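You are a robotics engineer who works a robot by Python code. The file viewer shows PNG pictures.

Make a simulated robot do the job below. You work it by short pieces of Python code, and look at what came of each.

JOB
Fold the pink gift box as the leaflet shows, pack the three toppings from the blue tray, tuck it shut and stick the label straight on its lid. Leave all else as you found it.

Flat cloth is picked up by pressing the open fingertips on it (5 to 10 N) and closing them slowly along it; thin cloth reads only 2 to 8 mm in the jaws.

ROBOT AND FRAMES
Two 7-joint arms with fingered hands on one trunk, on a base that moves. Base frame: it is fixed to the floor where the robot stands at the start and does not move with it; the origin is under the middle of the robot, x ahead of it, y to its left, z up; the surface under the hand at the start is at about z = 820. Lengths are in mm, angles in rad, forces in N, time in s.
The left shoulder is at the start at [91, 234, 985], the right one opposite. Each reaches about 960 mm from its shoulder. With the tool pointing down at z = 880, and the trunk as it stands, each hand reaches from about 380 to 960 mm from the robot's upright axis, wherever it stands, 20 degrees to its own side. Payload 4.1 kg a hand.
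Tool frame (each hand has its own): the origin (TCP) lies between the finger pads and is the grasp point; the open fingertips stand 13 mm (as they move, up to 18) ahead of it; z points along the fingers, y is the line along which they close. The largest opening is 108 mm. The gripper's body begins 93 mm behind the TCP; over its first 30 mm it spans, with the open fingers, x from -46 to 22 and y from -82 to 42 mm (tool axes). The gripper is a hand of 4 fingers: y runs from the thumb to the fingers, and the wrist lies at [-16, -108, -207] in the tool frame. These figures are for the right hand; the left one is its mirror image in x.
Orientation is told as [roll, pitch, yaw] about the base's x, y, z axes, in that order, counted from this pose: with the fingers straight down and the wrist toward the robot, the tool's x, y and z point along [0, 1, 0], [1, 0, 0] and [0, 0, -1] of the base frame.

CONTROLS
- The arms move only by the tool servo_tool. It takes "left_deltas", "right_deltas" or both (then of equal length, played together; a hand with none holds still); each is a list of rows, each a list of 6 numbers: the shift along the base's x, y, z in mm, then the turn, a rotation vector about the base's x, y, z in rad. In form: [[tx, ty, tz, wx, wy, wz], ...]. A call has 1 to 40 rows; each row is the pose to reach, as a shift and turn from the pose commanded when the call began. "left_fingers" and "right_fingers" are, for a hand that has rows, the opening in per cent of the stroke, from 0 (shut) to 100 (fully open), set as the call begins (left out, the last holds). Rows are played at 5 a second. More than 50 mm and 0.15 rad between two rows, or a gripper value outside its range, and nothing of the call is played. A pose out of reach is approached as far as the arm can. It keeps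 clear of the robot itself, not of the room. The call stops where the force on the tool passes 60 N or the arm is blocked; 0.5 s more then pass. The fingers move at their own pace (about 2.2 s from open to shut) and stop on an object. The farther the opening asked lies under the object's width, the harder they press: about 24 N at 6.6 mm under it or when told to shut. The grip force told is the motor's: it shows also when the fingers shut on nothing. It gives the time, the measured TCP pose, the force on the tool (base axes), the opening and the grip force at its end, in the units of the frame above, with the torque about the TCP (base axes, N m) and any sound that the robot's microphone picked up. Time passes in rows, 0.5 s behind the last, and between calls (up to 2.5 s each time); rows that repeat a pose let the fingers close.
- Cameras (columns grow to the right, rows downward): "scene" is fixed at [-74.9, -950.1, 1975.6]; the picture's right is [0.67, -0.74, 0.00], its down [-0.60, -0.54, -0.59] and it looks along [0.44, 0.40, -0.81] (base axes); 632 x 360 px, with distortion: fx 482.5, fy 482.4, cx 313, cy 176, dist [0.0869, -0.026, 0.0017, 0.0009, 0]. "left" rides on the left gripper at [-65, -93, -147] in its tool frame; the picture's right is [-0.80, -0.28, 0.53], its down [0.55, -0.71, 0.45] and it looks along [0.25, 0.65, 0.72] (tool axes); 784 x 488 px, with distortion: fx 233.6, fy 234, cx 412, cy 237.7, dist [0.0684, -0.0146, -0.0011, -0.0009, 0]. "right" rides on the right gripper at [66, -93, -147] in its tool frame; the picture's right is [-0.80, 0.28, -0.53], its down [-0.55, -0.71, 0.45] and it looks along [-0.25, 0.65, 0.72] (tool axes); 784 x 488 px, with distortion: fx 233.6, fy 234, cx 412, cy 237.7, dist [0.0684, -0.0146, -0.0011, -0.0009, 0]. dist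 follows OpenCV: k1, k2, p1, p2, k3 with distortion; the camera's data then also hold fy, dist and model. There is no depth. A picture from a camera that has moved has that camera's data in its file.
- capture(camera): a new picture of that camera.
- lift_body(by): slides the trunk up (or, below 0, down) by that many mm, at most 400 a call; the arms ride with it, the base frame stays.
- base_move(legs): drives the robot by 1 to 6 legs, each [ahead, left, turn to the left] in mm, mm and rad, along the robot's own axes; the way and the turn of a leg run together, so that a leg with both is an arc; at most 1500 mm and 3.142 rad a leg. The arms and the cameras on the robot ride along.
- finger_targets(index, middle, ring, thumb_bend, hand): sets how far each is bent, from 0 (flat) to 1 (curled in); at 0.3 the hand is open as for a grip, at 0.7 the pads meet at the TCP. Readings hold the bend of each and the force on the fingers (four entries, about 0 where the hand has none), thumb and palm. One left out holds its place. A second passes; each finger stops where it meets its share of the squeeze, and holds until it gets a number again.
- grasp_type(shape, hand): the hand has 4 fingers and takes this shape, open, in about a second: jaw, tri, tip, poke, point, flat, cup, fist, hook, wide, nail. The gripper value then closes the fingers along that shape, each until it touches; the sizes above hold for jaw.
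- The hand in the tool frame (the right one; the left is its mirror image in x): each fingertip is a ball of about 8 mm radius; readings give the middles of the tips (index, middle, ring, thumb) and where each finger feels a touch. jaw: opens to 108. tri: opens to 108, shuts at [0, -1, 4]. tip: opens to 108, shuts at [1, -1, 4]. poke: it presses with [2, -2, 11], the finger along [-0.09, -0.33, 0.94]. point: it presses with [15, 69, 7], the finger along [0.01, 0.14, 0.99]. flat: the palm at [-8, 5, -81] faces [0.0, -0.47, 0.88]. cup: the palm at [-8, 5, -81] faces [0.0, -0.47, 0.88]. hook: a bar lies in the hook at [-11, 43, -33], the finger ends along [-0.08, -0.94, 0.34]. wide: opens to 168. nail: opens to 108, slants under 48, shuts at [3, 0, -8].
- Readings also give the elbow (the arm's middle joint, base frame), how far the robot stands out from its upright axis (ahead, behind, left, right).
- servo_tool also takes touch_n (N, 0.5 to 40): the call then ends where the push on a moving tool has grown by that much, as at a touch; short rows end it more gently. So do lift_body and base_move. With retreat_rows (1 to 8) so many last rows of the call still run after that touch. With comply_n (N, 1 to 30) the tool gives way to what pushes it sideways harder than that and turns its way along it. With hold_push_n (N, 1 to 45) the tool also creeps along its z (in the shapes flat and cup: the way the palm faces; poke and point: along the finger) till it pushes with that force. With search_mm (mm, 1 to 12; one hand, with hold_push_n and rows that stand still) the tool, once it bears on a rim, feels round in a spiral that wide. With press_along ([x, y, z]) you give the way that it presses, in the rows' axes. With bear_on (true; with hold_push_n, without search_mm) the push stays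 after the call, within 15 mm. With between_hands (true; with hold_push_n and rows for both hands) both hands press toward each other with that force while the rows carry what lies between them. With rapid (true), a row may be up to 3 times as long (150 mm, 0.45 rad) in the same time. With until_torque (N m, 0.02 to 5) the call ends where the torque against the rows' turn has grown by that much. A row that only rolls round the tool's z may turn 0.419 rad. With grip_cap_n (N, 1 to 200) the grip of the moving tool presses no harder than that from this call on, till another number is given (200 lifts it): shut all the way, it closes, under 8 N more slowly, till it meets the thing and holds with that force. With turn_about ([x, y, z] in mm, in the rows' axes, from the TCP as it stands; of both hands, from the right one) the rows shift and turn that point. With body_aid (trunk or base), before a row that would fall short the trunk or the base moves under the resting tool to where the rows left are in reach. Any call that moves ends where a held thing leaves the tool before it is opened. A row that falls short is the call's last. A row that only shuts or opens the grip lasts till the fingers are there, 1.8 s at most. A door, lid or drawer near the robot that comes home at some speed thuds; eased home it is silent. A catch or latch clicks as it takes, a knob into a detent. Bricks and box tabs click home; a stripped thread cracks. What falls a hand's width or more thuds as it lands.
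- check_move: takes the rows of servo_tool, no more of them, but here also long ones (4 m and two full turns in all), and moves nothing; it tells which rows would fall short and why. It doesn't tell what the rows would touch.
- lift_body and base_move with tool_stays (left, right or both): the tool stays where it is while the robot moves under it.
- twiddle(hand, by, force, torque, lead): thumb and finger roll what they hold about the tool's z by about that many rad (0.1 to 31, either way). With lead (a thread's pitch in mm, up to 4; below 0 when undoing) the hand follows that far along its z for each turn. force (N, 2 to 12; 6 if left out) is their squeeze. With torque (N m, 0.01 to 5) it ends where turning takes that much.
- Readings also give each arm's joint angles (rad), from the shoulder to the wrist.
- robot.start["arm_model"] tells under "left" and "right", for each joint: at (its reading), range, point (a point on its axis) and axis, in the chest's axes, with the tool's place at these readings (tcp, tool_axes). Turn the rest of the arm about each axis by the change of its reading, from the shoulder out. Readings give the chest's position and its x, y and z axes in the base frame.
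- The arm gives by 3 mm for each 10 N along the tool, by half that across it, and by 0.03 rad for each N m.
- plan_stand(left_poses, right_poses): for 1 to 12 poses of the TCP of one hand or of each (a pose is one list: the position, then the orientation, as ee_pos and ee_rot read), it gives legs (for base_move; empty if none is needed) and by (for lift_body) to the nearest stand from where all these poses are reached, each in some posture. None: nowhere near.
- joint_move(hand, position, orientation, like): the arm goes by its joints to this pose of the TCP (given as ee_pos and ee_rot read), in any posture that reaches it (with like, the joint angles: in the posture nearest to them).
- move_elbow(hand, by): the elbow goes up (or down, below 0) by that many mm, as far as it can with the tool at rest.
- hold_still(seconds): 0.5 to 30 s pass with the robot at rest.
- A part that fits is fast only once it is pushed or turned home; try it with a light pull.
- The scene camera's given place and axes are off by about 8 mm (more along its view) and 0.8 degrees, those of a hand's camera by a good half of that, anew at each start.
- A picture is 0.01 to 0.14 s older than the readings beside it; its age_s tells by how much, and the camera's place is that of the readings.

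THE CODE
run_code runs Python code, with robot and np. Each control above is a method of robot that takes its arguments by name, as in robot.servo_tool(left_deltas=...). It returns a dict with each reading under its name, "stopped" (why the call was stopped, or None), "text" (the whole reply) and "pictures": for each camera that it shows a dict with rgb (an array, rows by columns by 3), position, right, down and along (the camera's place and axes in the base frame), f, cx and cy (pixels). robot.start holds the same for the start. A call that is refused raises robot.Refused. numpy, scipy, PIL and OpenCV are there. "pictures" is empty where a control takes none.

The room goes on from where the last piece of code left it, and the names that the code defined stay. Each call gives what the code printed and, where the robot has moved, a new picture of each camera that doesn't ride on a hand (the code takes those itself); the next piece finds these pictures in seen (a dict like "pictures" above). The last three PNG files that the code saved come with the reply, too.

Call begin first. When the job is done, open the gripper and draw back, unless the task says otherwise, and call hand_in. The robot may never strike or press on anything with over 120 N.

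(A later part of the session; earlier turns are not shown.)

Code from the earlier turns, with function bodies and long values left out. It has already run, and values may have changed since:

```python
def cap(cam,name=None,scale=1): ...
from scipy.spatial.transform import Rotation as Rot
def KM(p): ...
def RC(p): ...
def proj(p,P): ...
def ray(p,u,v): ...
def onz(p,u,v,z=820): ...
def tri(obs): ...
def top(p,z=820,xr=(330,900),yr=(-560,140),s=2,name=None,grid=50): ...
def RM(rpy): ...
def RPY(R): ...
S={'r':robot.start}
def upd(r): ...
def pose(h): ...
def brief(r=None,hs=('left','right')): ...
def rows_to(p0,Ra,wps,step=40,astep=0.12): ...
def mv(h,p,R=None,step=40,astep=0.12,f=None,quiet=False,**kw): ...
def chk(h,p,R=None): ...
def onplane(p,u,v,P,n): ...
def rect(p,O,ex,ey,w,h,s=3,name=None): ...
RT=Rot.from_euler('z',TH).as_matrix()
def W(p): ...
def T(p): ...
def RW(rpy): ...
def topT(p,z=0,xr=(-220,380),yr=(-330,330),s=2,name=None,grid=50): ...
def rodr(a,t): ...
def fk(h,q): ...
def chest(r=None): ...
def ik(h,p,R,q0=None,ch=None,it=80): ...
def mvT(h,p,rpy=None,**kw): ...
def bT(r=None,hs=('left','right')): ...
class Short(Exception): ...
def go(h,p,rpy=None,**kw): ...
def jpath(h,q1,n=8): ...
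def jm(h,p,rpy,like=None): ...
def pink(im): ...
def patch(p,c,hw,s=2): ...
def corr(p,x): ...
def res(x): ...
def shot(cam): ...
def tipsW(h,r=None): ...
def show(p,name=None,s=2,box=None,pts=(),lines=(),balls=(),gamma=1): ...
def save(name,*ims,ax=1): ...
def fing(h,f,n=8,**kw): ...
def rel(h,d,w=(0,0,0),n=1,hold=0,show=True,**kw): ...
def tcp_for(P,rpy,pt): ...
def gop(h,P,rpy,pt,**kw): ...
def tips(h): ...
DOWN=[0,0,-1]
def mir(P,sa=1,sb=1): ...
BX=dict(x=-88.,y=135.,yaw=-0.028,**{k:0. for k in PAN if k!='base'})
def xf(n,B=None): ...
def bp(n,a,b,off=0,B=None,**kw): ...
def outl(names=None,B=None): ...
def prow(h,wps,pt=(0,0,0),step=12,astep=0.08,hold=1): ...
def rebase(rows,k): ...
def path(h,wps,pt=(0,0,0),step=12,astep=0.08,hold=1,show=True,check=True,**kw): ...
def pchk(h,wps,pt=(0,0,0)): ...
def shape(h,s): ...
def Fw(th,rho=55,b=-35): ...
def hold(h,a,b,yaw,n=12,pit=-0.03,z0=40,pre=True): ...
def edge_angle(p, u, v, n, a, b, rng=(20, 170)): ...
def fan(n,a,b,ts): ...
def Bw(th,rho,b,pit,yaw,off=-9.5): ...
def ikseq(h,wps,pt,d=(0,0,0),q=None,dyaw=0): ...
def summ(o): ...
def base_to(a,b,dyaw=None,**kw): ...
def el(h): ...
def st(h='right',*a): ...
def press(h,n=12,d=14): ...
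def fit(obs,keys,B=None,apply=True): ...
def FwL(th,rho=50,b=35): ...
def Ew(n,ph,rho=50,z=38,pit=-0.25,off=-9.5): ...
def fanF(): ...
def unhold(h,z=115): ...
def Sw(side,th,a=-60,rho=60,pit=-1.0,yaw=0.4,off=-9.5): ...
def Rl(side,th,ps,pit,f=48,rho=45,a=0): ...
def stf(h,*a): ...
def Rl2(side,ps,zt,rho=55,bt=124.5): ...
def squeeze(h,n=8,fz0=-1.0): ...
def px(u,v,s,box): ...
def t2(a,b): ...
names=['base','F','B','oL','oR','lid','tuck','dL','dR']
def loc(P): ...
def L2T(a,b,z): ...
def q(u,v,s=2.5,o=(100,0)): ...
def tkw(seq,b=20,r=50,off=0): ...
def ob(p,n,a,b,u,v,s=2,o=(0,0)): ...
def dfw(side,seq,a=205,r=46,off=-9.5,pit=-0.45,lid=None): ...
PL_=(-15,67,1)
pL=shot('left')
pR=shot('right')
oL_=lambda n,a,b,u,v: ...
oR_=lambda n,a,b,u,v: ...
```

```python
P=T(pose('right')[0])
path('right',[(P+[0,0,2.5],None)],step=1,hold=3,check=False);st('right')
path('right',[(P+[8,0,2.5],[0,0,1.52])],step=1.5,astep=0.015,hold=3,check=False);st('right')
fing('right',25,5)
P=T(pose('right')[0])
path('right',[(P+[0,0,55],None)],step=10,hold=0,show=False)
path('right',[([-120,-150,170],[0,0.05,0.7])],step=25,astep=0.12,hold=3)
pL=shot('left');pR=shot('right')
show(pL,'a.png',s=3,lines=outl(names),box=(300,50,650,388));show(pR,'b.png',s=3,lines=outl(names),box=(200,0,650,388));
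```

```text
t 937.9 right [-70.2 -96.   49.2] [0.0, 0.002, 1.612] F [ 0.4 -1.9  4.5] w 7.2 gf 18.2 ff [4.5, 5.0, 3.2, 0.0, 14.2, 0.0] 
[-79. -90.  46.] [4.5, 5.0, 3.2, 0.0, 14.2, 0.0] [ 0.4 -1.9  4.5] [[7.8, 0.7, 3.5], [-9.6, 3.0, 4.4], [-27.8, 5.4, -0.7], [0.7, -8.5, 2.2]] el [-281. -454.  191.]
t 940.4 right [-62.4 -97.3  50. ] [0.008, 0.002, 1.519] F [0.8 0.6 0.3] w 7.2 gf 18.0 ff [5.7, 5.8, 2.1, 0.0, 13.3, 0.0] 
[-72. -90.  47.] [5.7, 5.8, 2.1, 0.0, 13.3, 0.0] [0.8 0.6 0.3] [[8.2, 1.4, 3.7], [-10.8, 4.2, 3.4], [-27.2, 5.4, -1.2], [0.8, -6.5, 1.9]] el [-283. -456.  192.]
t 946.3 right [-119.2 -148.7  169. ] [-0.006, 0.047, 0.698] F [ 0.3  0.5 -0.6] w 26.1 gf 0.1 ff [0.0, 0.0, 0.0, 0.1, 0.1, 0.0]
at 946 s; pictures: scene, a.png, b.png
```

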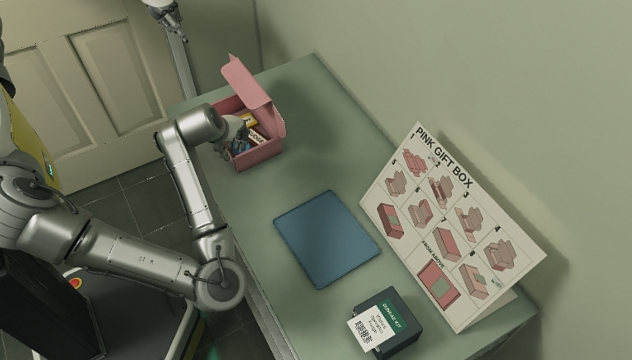

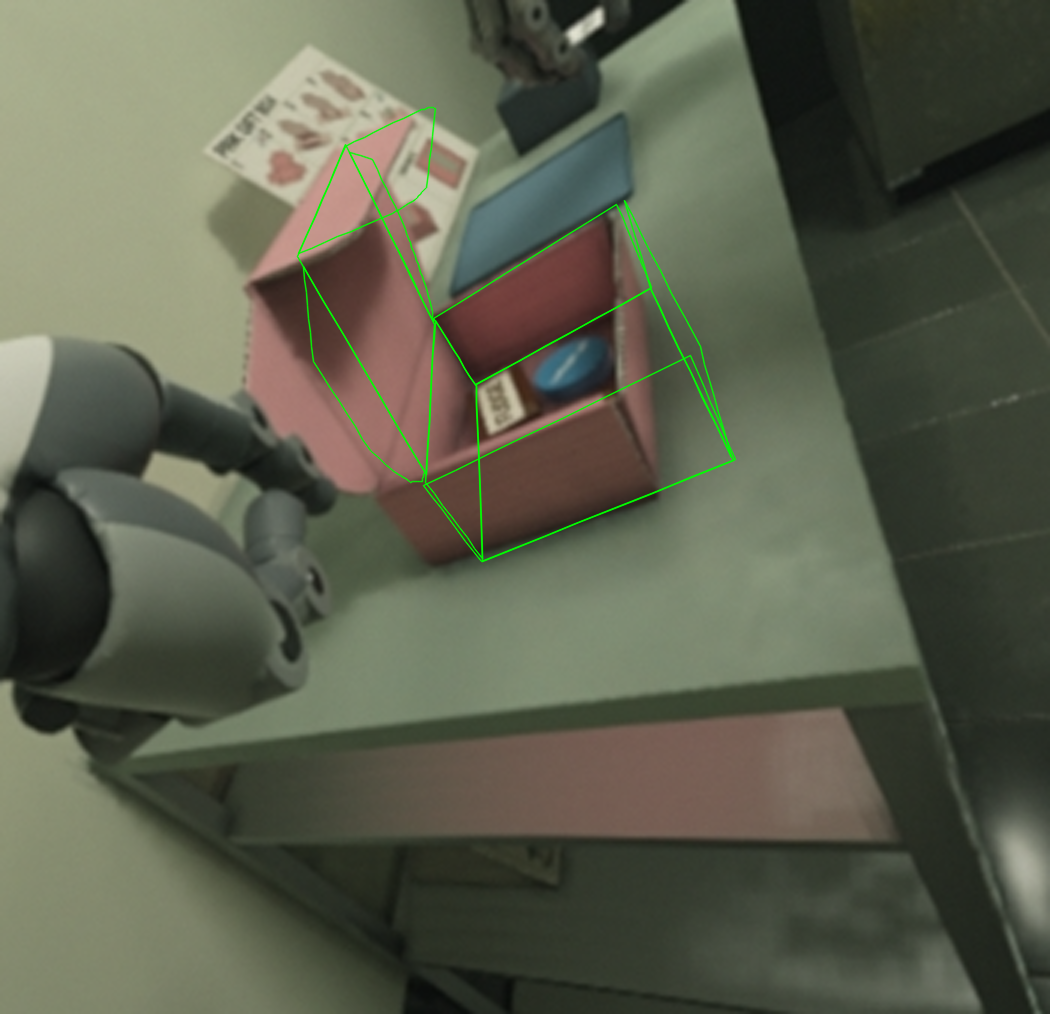

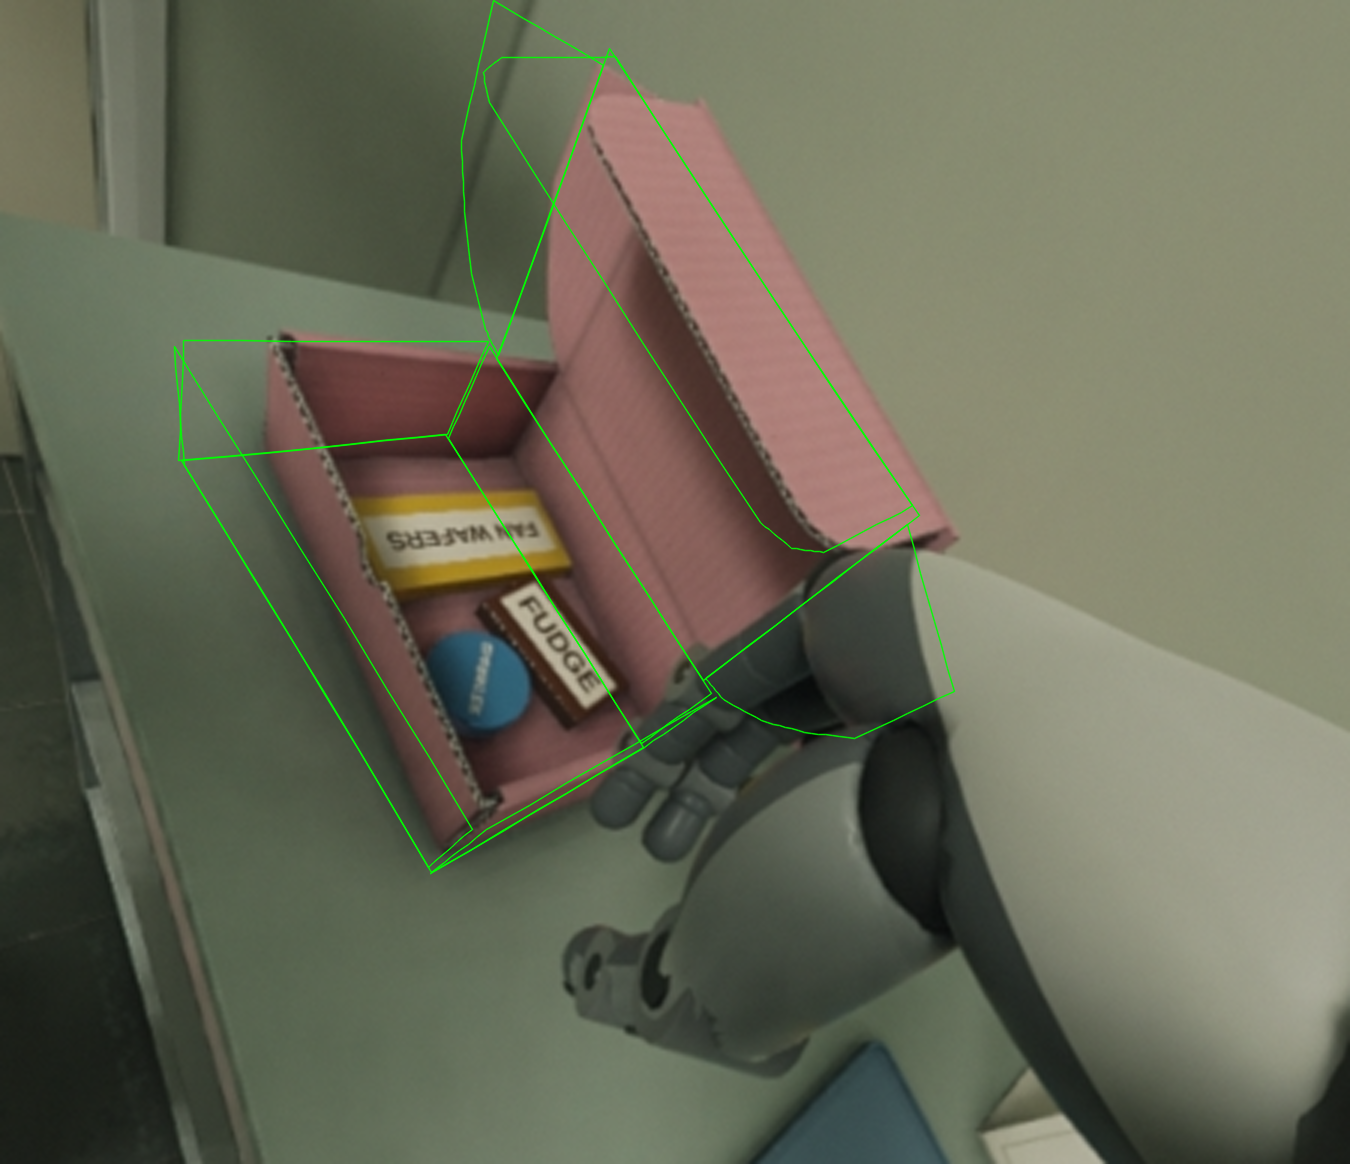

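```python
oR_=lambda n,a,b,u,v: ob(pR,n,a,b,u,v,3,(200,0))
fit([oL_('base',-74,115,658,494),oL_('base',74,115,432,564),oL_('oL',75,186,377,493),oL_('oL',-75,186,613,398),oL_('oR',75,-186,435,314),oL_('lid',288.5,104,247,286),oL_('dL',261,166,245,388),oL_('tuck',352,-88,413,122),
 oR_('oL',-75,186,281,331),oR_('F',-145.5,112,271,338),oR_('base',-74,-115,443,850),oR_('oL',75,186,556,362),oR_('dL',261,166,604,66),oR_('lid',288.5,104,701,101),oR_('lid',288.5,-104,956,538),oR_('F',-145.5,-112,487,810),oR_('tuck',354,82,590,125)],['x','y','yaw','lid','dL','tuck','F'])
for u,v,z in [(480,680,20),(480,607,17),(400,590,20),(570,562,20)]:
    print(loc(T(onz(pR,*px(u,v,3,(200,0)),W([0,0,z])[2]))).round(1))
def Rside(side,th,al):
    sg=1 if side=='L' else -1;t=np.radians(th)
    y=np.array([np.cos(t),sg*np.sin(t),0]);d=np.array([-np.sin(t),sg*np.cos(t),0])
    z=-d*np.cos(al)-np.array([0,0,1.])*np.sin(al);x=np.cross(y,z)
    return Rot.from_euler('z',BX['yaw']).as_matrix()@np.stack([x,y,z],1)
def sw(side,seq,a=225,r=44,off=0,al=0.3):
    sg=1 if side=='L' else -1;n='d'+side
    return [(bp(n,a,sg*(104+r),off,**{n:t,'lid':l}),Rside(side,th,al)) for t,l,th in seq]
SQ=[(2,4,2),(14,4,25),(28,3,40),(45,2,50),(70,0,62),(95,-2,75),(115,-5,80),(133,-8,85)]
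for al in (0.15,0.3,0.5):
    w=sw('L',SQ,al=al);pre=[([-40,280,190],[0,-0.3,-0.6]),(w[0][0]-w[0][1][:,2]*60,w[0][1])]
    o=ikseq('left',pre+w,(0,0,4));print(al,summ(o))
    if al==0.3:
        for x in o: print(round(x[0],3),x[1].round(),x[2].round(),x[3].round(2))
    pchk('left',pre+w,(0,0,4))
```

```text
{'x': -27.594, 'y': 15.339, 'yaw': 0.039, 'lid': 3.256, 'dL': 2.086, 'tuck': 95.944, 'F': 86.241} res [-0.  -0.5 -0.  -0.3 -1.2 -0.2 -0.9 -0.6 -2.8 -0.  -1.6  0.5 -1.5  1.5 -1.1 -2.6 -1.   1.4  0.2  0.4 -0.8  1.6 -0.3  1.  -1.5 -1.4 -0.5  1.  -0.2  0.4 -0.9
 -1.6 -0.8  1.3]
[-27.2 -41.1  18.5]
[-6.7  0.7 15.5]
[-46.9  15.3  18.5]
[63.1 19.1 18.5]
0.15 err 0.001 elbow [-538.   42.   17.][-385.  544.  500.] q4 1.65..2.05 q6 -0.89
every row is in reach
left fingertips at the last pose, as now bent (base frame): [[602.0, -11.0, 992.0], [516.0, -59.0, 975.0], [506.0, -58.0, 961.0], [563.0, -32.0, 993.0]]
0.3 err 0.001 elbow [-502.   93.   21.][-381.  544.  500.] q4 1.71..2.09 q6 -1.22
0.0 [-430.  544.  500.] [-168.  387.  360.] [ 1.46  1.62 -1.96  1.99 -0.24  0.01  1.83]
0.0 [-394.  534.  334.] [-94. 421. 217.] [ 0.72  1.3  -1.2   1.71  0.56  0.32  2.08]
0.0 [-381.  515.  292.] [-90. 364. 199.] [ 0.67  1.17 -1.1   1.76  0.58  0.16  1.99]
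0.0 [-465.  443.  126.] [-167.  298.  198.] [ 0.21  0.76 -0.46  2.    0.23 -0.5   1.95]
0.0 [-488.  358.   61.] [-203.  240.  198.] [ 0.13  0.48 -0.38  2.07 -0.12 -0.77  2.01]
0.0 [-498.  294.   35.] [-222.  193.  198.] [ 0.11  0.3  -0.37  2.09 -0.37 -0.9   2.04]
0.001 [-502.  213.   21.] [-233.  128.  199.] [ 0.1   0.09 -0.4   2.04 -0.69 -1.01  2.1 ]
0.0 [-494.  139.   26.] [-224.   57.  201.] [ 0.12 -0.1  -0.4   1.91 -1.03 -1.11  2.24]
0.0 [-480.  113.   34.] [-209.   23.  203.] [ 0.17 -0.17 -0.4   1.82 -1.15 -1.16  2.31]
0.0 [-462.   93.   43.] [-189.   -7.  203.] [ 0.23 -0.22 -0.38  1.71 -1.24 -1.22  2.39]
every row is in reach
left fingertips at the last pose, as now bent (base frame): [[604.0, -12.0, 992.0], [517.0, -60.0, 985.0], [505.0, -57.0, 972.0], [566.0, -33.0, 997.0]]
0.5 err 0.000 elbow [-430.  241.   84.][-339.  544.  500.] q4 1.78..2.16 q6 -1.89
every row is in reach
left fingertips at the last pose, as now bent (base frame): [[607.0, -13.0, 992.0], [520.0, -61.0, 998.0], [505.0, -57.0, 988.0], [570.0, -35.0, 1002.0]]
at 946 s; pictures: scene
```

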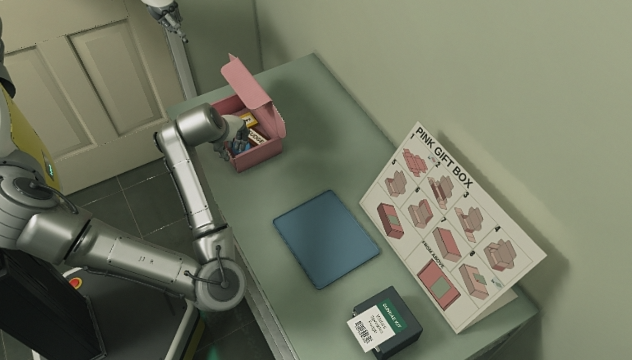

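```python
def hold_tin(h,yaw,n=18,c=(-27.2,-41.1)):
    rp=[0,0,yaw+BX['yaw']];pt=(0,3,0)
    path(h,[(L2T(c[0]-8,c[1],110),rp)],pt=pt,step=20,astep=0.12,f=4,grip_cap_n=10,hold=2,show=False)
    path(h,[(L2T(*c,45),rp)],pt=pt,step=5,touch_n=3,hold=1)
    path(h,[(L2T(*c,25),rp)],pt=pt,step=2,touch_n=2.5,hold=0)
    rel(h,[0,0,0],n=10,hold_push_n=n,bear_on=True,press_along=DOWN);st(h)
hold_tin('right',1.2)
shape('left','jaw')
w=sw('L',[(2,3,2)],al=0.3)
path('left',[([-30,290,185],[0,-0.3,-0.6]),(w[0][0]-w[0][1][:,2]*65,w[0][1])],pt=(0,0,4),step=20,astep=0.1,f=45,hold=3)
path('left',w,pt=(0,0,4),step=5,touch_n=2,hold=2);st('left')
pL=shot('left');pR=shot('right')
save('a.png',show(pL,s=2,lines=outl(names),box=(150,0,650,488),balls=list(tipsW('left'))),show(pR,s=2,lines=outl(names),box=(300,0,784,488),balls=list(tipsW('left'))))
```

```text
t 951.7 right [-54.3 -29.1  45.6] [0.003, 0.001, 1.239] F [ 0.8 -0.1 -0.2] w 3.7 gf 0.1 ff [0.0, 0.0, 0.1, 0.1, 0.0, 0.0] 
t 954.2 right [-54.1 -29.7  31.1] [0.003, 0.002, 1.239] F [ 0.1  0.  -0.1] w 3.7 gf 0.0 ff [0.0, 0.0, 0.0, 0.0, 0.5, 0.0] STOP:stopped in row 10 (right hand): the force on the tool changed by as much as was asked; the commanded pose now lies on the row's line, as far along as the tool got
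t 956.7 right [-54.3 -30.2  30.8] [0.0, 0.001, 1.238] F [-1.8 -3.4 20.2] w 2.9 gf 0.1 ff [0.0, 0.0, 0.1, 0.0, 19.4, 0.0] 
[-59. -19.  27.] [0.0, 0.0, 0.1, 0.0, 19.4, 0.0] [-1.8 -3.4 20.2] [None, None, None, [4.3, -13.8, 12.9]] el [-279. -410.  171.]
t 963.0 left [ 30.5 231.9 173.1] [-1.274, 0.005, 0.074] F [-0.8  0.5  0.2] w 49.2 gf 0.2 ff [0.0, 0.0, 0.0, 0.0, 0.0, 0.1] 
t 966.7 left [ 33.8 169.  153.8] [-1.267, -0.002, 0.076] F [ 0.   0.3 -0.3] w 49.2 gf 0.0 ff [0.0, 0.0, 0.1, 0.0, 0.0, 0.0] 
[ 65. 165. 161.] [0.0, 0.0, 0.1, 0.0, 0.0, 0.0] [ 0.   0.3 -0.3] None el [-387.  514.  296.]
at 967 s; pictures: scene, a.png
```

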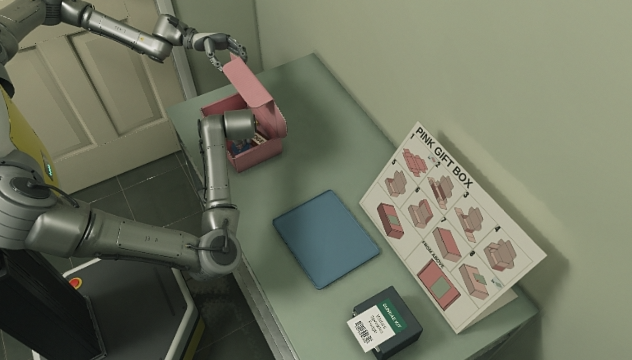

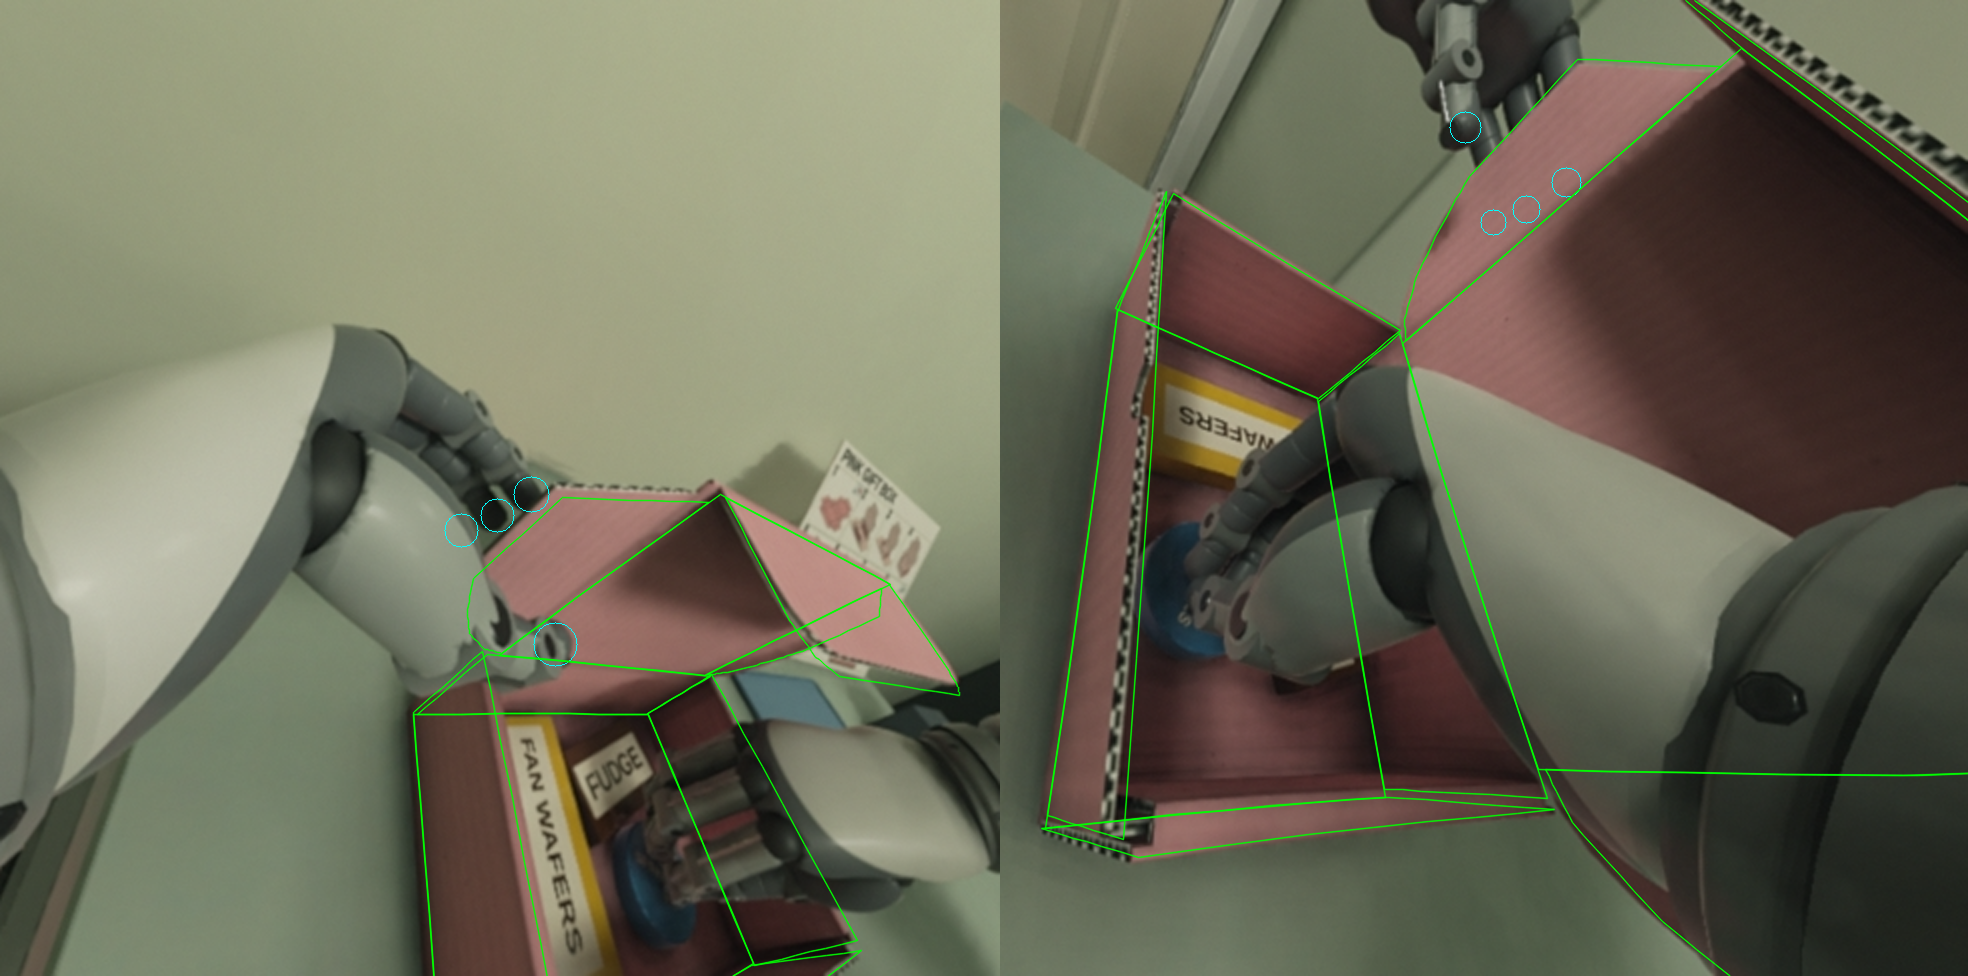

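```python
fing('left',0,8,grip_cap_n=20);st('left')
for s_ in [(12,3,22),(26,3,38),(42,2,50),(58,1,58)]:
    path('left',sw('L',[s_]),pt=(0,0,4),step=3,astep=0.04,hold=1,show=False);st('left',s_)
    if np.linalg.norm(S['r']['left_contact_force'])>9: break
B1=dict(BX,dL=s_[0],lid=s_[1])
pL=shot('left');pR=shot('right')
save('a.png',show(pL,s=2,lines=outl(names,B1),box=(150,0,650,488)),show(pR,s=2,lines=outl(names,B1),box=(300,0,784,488)))
```

```text
[ 37. 164. 160.] [10.9, 7.2, 3.1, 0.0, 20.5, 0.0] [0.7 1.4 0.3] [[-9.4, -3.2, 3.6], [10.0, -2.2, 4.2], [27.7, -1.0, 0.2], [-1.5, -4.9, 3.0]] el [-382.  513.  297.]
(12, 3, 22) [ 28. 160. 164.] [14.2, 6.1, 3.3, 0.1, 22.4, 0.0] [ 0.3  2.3 -1. ] [[-12.4, -4.1, 4.4], [10.2, -1.8, 4.0], [26.5, 0.4, 0.3], [-1.4, -6.2, 4.2]] el [-459.  457.  142.]
(26, 3, 38) [ 21. 160. 160.] [11.0, 6.7, 2.7, 0.0, 18.8, 0.1] [ 1.1  1.1 -4.1] [[-7.8, -2.2, 4.4], [8.7, -2.0, 3.6], [27.2, -1.7, -1.0], [-1.1, -5.5, 4.1]] el [-488.  372.   73.]
(42, 2, 50) [ 13. 153. 162.] [12.8, 5.9, 3.0, 0.0, 19.5, 0.0] [-0.1  2.3  0. ] [[-10.0, -2.4, 4.3], [10.8, -1.2, 3.9], [27.8, -0.6, -1.5], [-0.8, -3.9, 3.1]] el [-498.  307.   40.]
(58, 1, 58) [  7. 146. 162.] [10.7, 6.7, 2.5, 0.0, 17.2, 0.0] [1.1 2.6 0. ] [[-8.9, -1.2, 5.1], [11.2, -0.7, 3.8], [28.2, -2.0, 0.4], [-0.7, -4.0, 3.1]] el [-496.  262.   29.]
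at 980 s; pictures: scene, a.png
```

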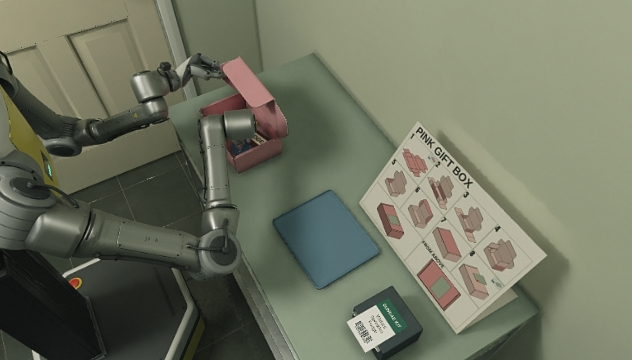

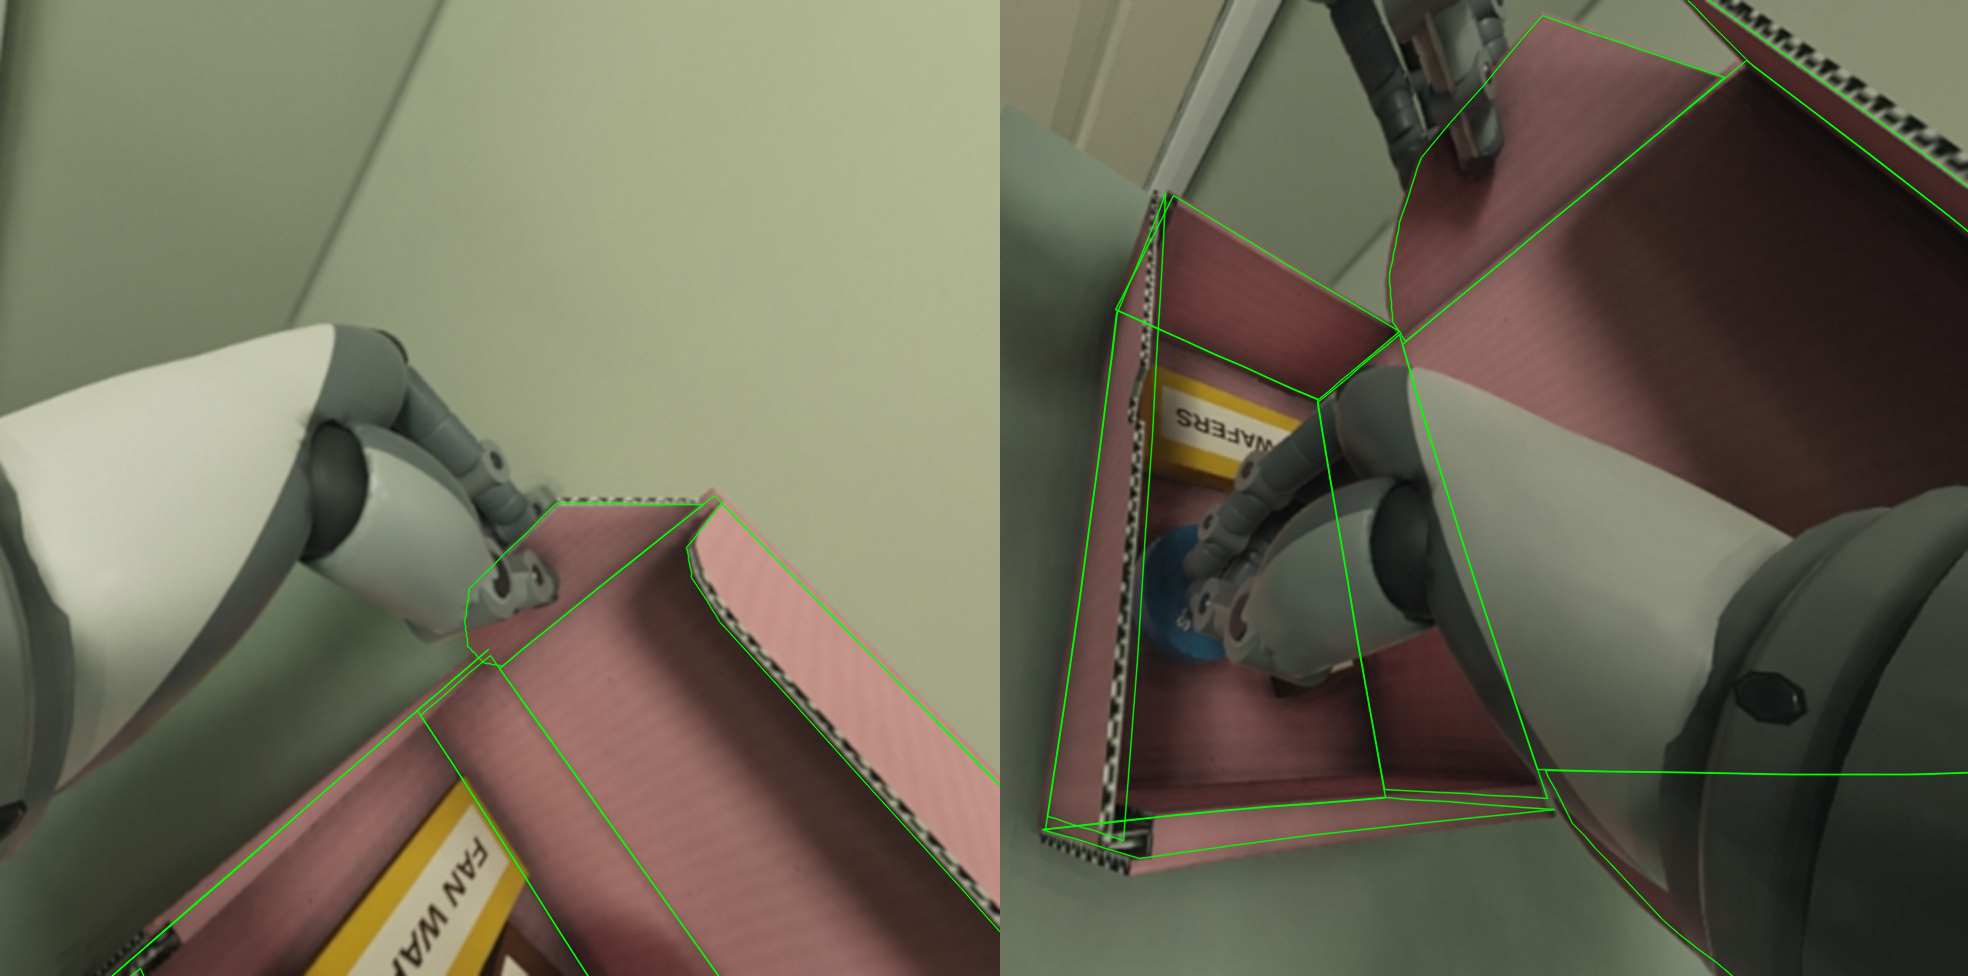

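```python
for s_ in [(75,0,66),(92,-2,74)]:
    path('left',sw('L',[s_]),pt=(0,0,4),step=3,astep=0.04,hold=1,show=False);st('left',s_)
r=upd(robot.finger_targets(thumb_bend=0.35,hand='left'));print(r['left_bend'],r['left_fingertips']);st('left')
PT=(0,8,4)
for s_ in [(105,-3,78),(119,-5,82),(133,-6,85)]:
    path('left',sw('L',[s_],r=43,off=-9.5),pt=PT,step=3,astep=0.04,hold=1,show=False);st('left',s_)
    if np.linalg.norm(S['r']['left_contact_force'])>9: break
B1=dict(BX,dL=s_[0],lid=s_[1])
pL=shot('left');pR=shot('right')
save('a.png',show(pL,s=2,lines=outl(names,B1),box=(150,0,650,488)),show(pR,s=2,lines=outl(names,B1),box=(300,0,784,488)))
```

```text
(75, 0, 66) [  3. 135. 161.] [19.2, 5.4, 0.9, 0.1, 21.4, 0.0] [ 0.3  3.7 -0.4] [[-11.8, -1.9, 5.2], [11.6, -2.0, 3.8], [26.7, -2.8, 0.0], [0.7, -4.7, 3.6]] el [-483.  252.   33.]
(92, -2, 74) [  6. 122. 161.] [11.1, 7.4, 1.4, 0.0, 16.2, 0.0] [ 1.8  4.1 -4.7] [[-9.6, -0.8, 6.4], [10.1, -2.2, 4.6], [27.0, -5.0, 1.2], [-0.2, -4.9, 2.3]] el [-449.  243.   35.]
[0.67, 0.71, 0.72, 0.33] [[-10.3, 5.4, 5.0], [10.3, 3.9, 4.0], [26.9, 2.8, -0.3], [5.8, -53.7, 3.0]]
[  7. 122. 165.] [1.4, 0.4, 0.0, 0.0, 0.0, 0.0] [0.2 2.  0.2] [[-10.1, -0.1, 6.8], [10.3, -3.1, 6.1], None, None] el [-450.  243.   38.]
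(105, -3, 78) [  6. 117. 163.] [1.0, 0.6, 0.0, 0.1, 0.0, 0.0] [-1.1  2.   0.3] [[-9.9, 0.9, 7.8], [10.1, -1.8, 7.6], None, None] el [-434.  241.   43.]
(119, -5, 82) [ 12. 105. 162.] [2.4, 0.2, 0.1, 0.0, 0.0, 0.0] [-0.9  2.5  0.9] [[-9.3, 1.0, 9.0], None, None, None] el [-422.  218.   44.]
(133, -6, 85) [ 18.  98. 163.] [2.0, 0.7, 0.0, 0.0, 0.0, 0.0] [-0.5  2.3  0.5] [[-9.2, 1.6, 9.8], [5.5, 1.3, 13.1], None, None] el [-408.  200.   49.]
at 988 s; pictures: scene, a.png
```

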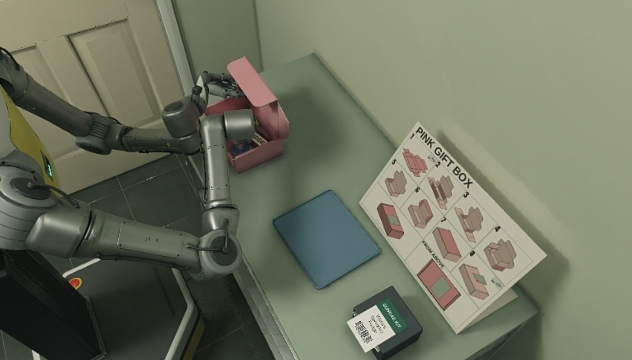

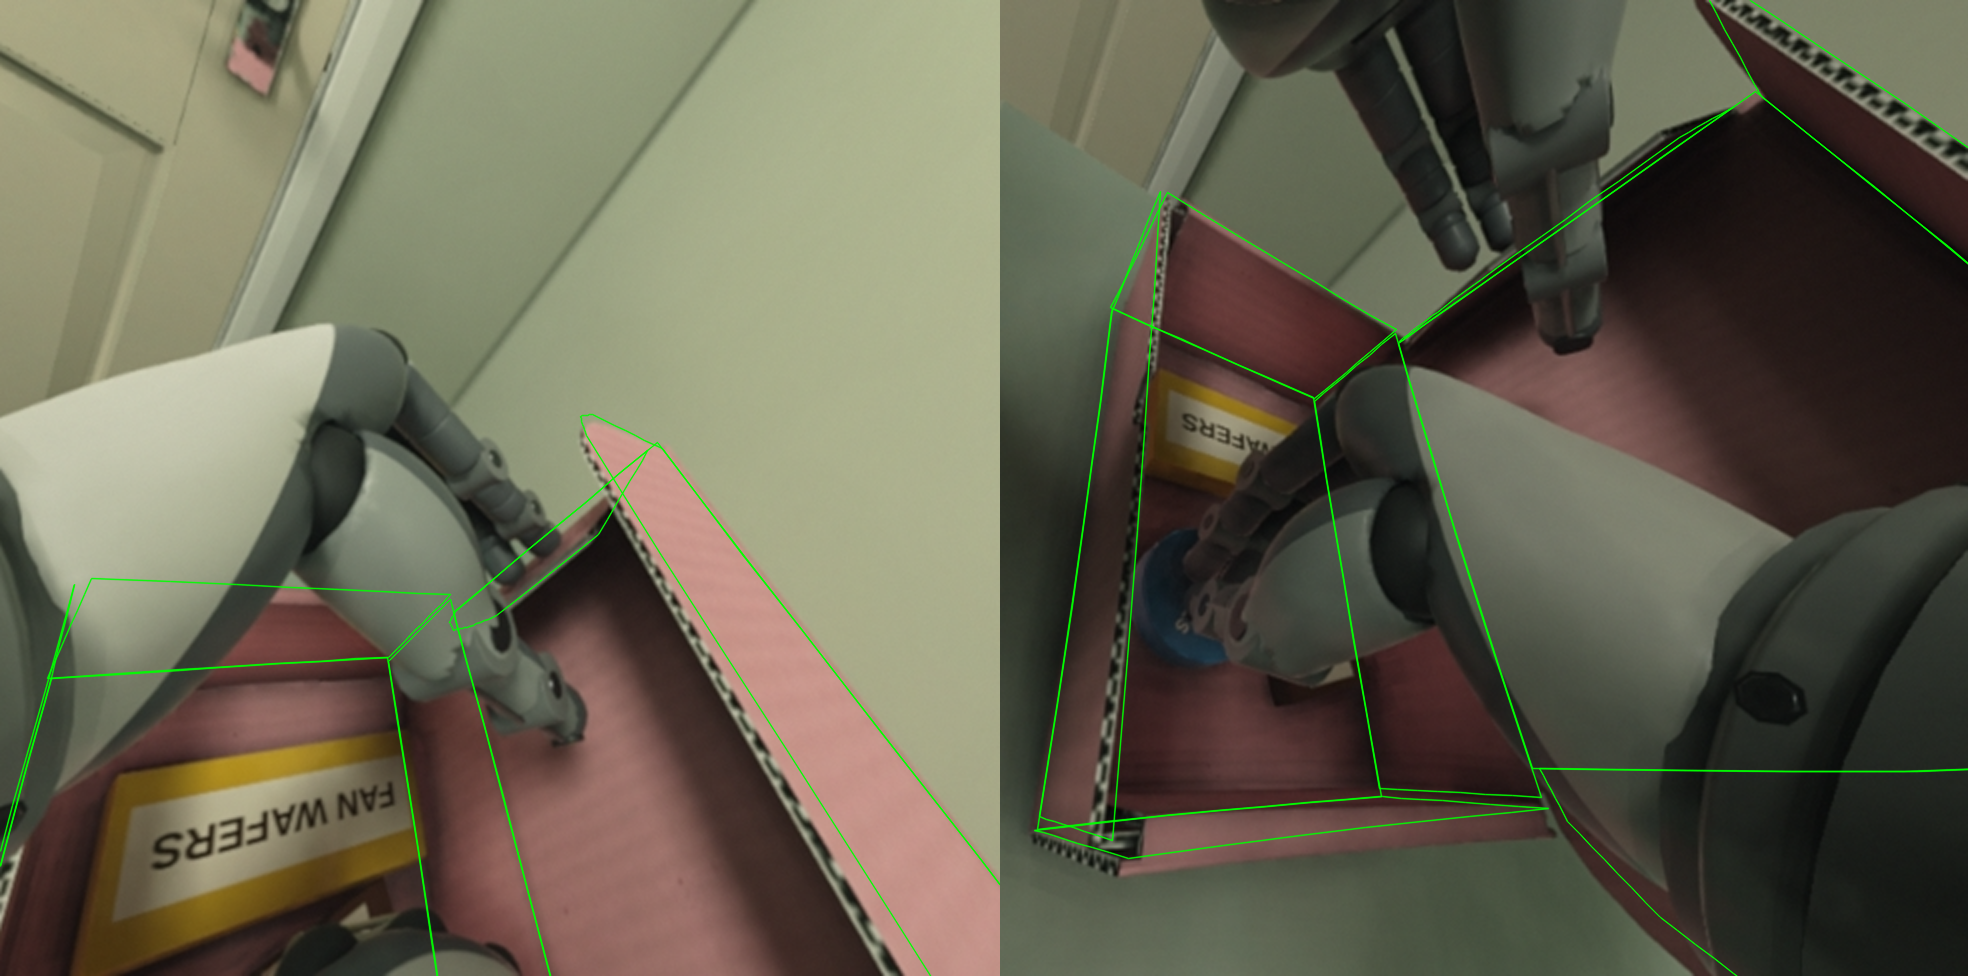

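```python
path('left',sw('L',[(138,-6,85)],r=43,off=-9.5),pt=PT,step=2,hold=2,show=False);st('left')
path('left',sw('L',[(120,-5,82),(100,-3,76),(78,-2,70)],r=43,off=-9.5),pt=PT,step=4,astep=0.05,hold=1,show=False);st('left')
P,R_=pose('left');z_=RT.T@R_[:,2]
path('left',[(T(P)-z_*55,None)],step=12,hold=0,show=False)
path('left',[([-130,190,190],Rside('L',30,0.7))],step=20,astep=0.1,hold=3)
B1=dict(BX,dL=92,lid=-3)
pL=shot('left');pR=shot('right')
save('a.png',show(pL,s=2,lines=outl(names,B1),box=(150,0,650,488)),show(pR,s=2,lines=outl(names,B1),box=(300,0,784,488)))
```

```text
[ 21.  96. 163.] [0.9, 2.1, 0.1, 0.0, 0.0, 0.0] [-1.1  2.6 -0.4] [[-9.4, 3.9, 11.4], [5.6, 2.9, 13.6], None, None] el [-407.  198.   51.]
[  8. 136. 162.] [0.1, 0.0, 0.1, 0.0, 0.0, 0.1] [-0.2 -0.1  1. ] None el [-452.  292.   46.]
t 998.3 left [-127.8  189.9  189.8] [-0.875, 0.002, 0.566] F [ 0.1 -0.1 -0.5] w 49.3 gf 0.1 ff [0.0, 0.0, 0.0, 0.0, 0.0, 0.1]
at 998 s; pictures: scene, a.png
```

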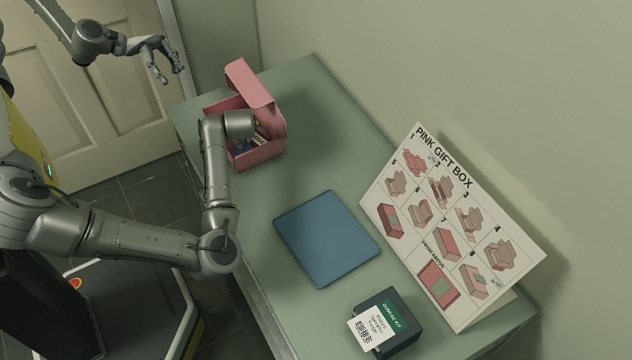

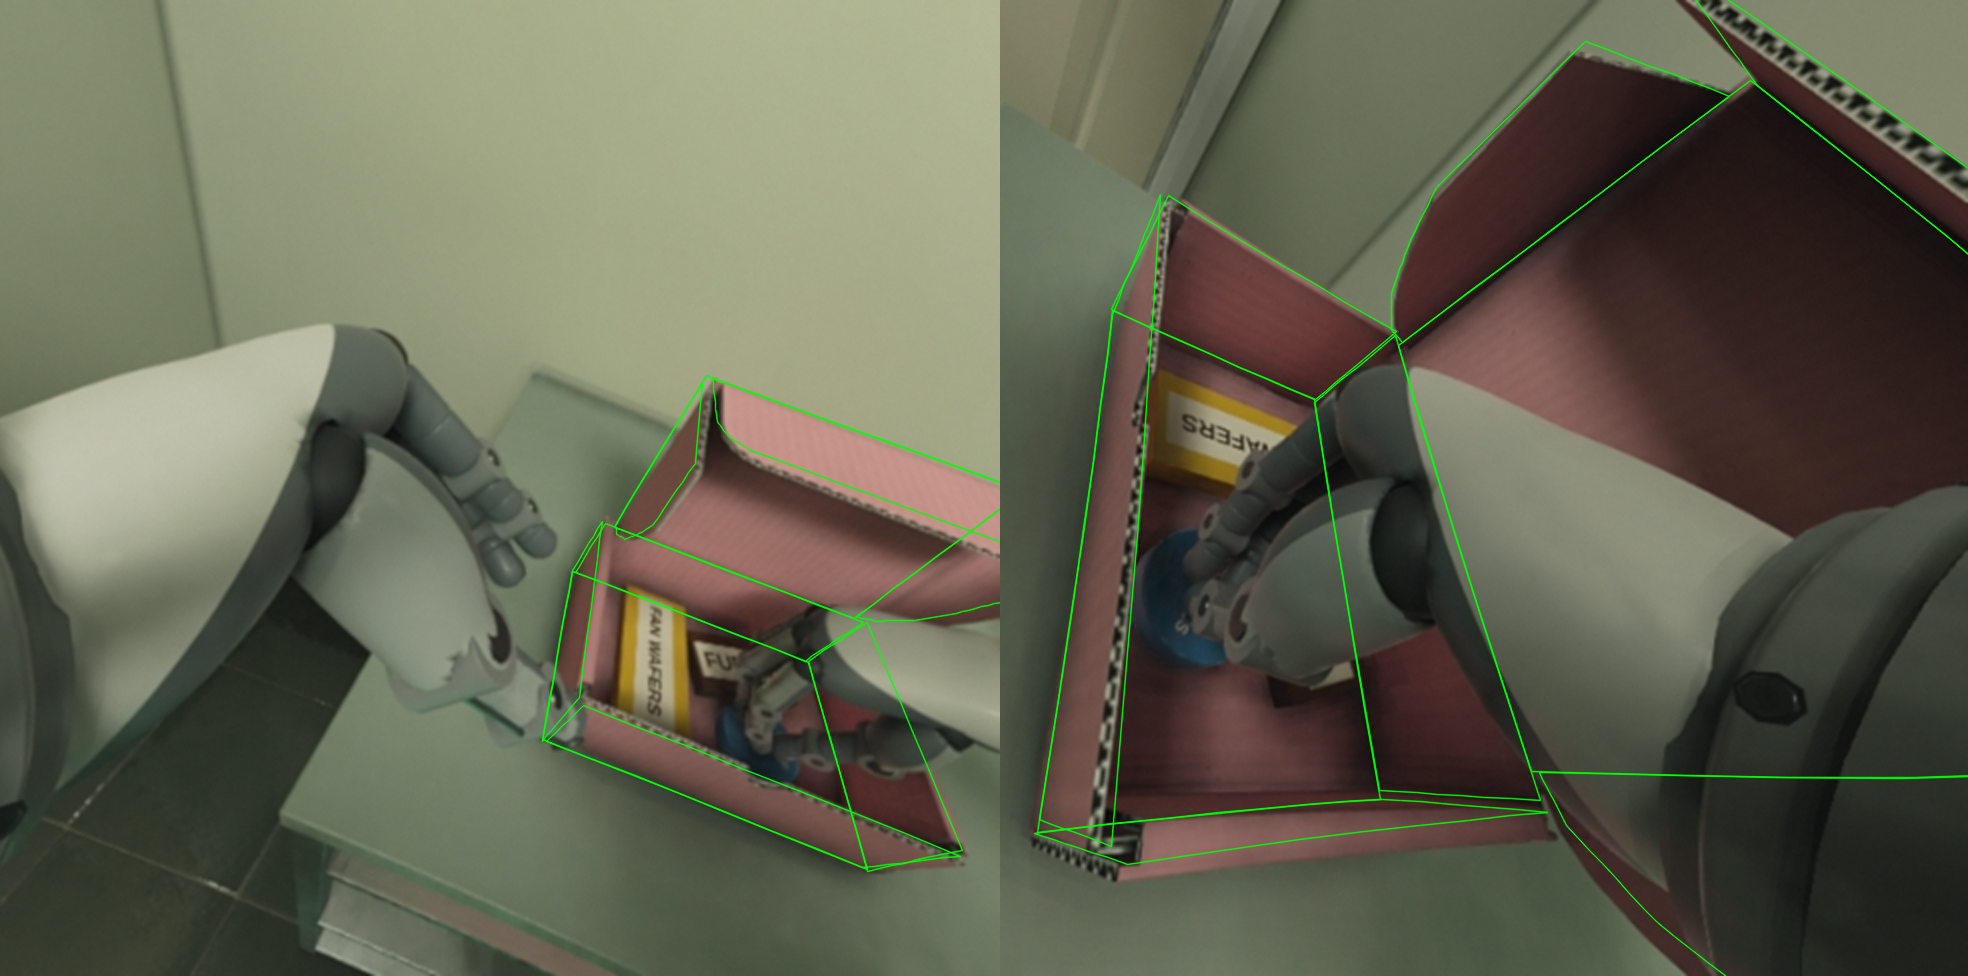

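```python
BX.update(dL=93,lid=-3)
P=T(pose('right')[0])
path('right',[(P+[0,0,15],None)],step=4,hold=0,check=False,show=False)
path('right',[(P+[-10,0,85],None)],step=12,hold=0,show=False)
path('right',[([-130,-160,180],[0,0.0,0.6])],step=25,astep=0.12,hold=3)
pL=shot('left');pR=shot('right')
show(pL,'a.png',s=3,lines=outl(names),box=(350,130,750,488));show(pR,'b.png',s=3,lines=outl(names),box=(200,0,650,388));
```

```text
Traceback (most recent call last):
  File "code132", line 3, in <module>
    path('right',[(P+[0,0,15],None)],step=4,hold=0,check=False,show=False)
    ~~~~^^^^^^^^^^^^^^^^^^^^^^^^^^^^^^^^^^^^^^^^^^^^^^^^^^^^^^^^^^^^^^^^^^
  File "code29", line 54, in path
    if 'out of reach' in r['text'] or (r['stopped'] and 'touch_n' not in kw): raise Short(str(r['stopped']))
                                                                              ^^^^^^^^^^^^^^^^^^^^^^^^^^^^^^
Short: stopped in row 4 (right hand): the held thing left the tool; the commanded pose is now the measured one
at 1000 s; pictures: scene
```

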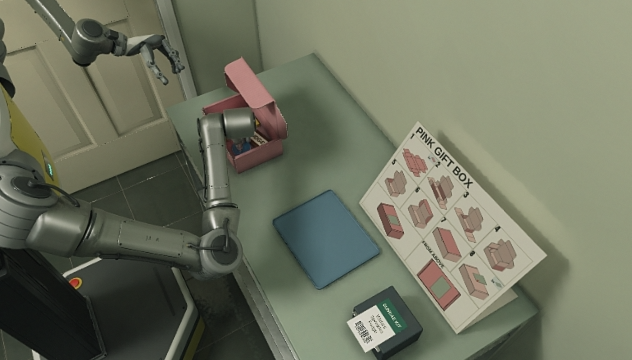

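```python
bT(hs=('right',))
P=T(pose('right')[0])
path('right',[(P+[-10,0,80],None)],step=12,hold=0,show=False)
path('right',[([-130,-160,180],[0,0.0,0.6])],step=25,astep=0.12,hold=3)
pL=shot('left');pR=shot('right')
show(pL,'a.png',s=3,lines=outl(names),box=(350,130,750,488));show(pR,'b.png',s=3,lines=outl(names),box=(200,0,650,388));
```

```text
t 999.7 right [-54.  -29.7  35.1] [0.0, 0.0, 1.24] F [-0.1 -0.   0.2] w 5.0 gf 0.0 ff [0.0, 0.1, 0.0, 0.0, 0.0, 0.0] STOP:stopped in row 4 (right hand): the held thing left the tool; the commanded pose is now the measured one
t 1003.6 right [-130.1 -161.   180.2] [0.005, -0.004, 0.596] F [-1.  -0.1 -0.2] w 5.0 gf 0.1 ff [0.0, 0.0, 0.1, 0.1, 0.0, 0.0]
at 1004 s; pictures: scene, a.png, b.png
```

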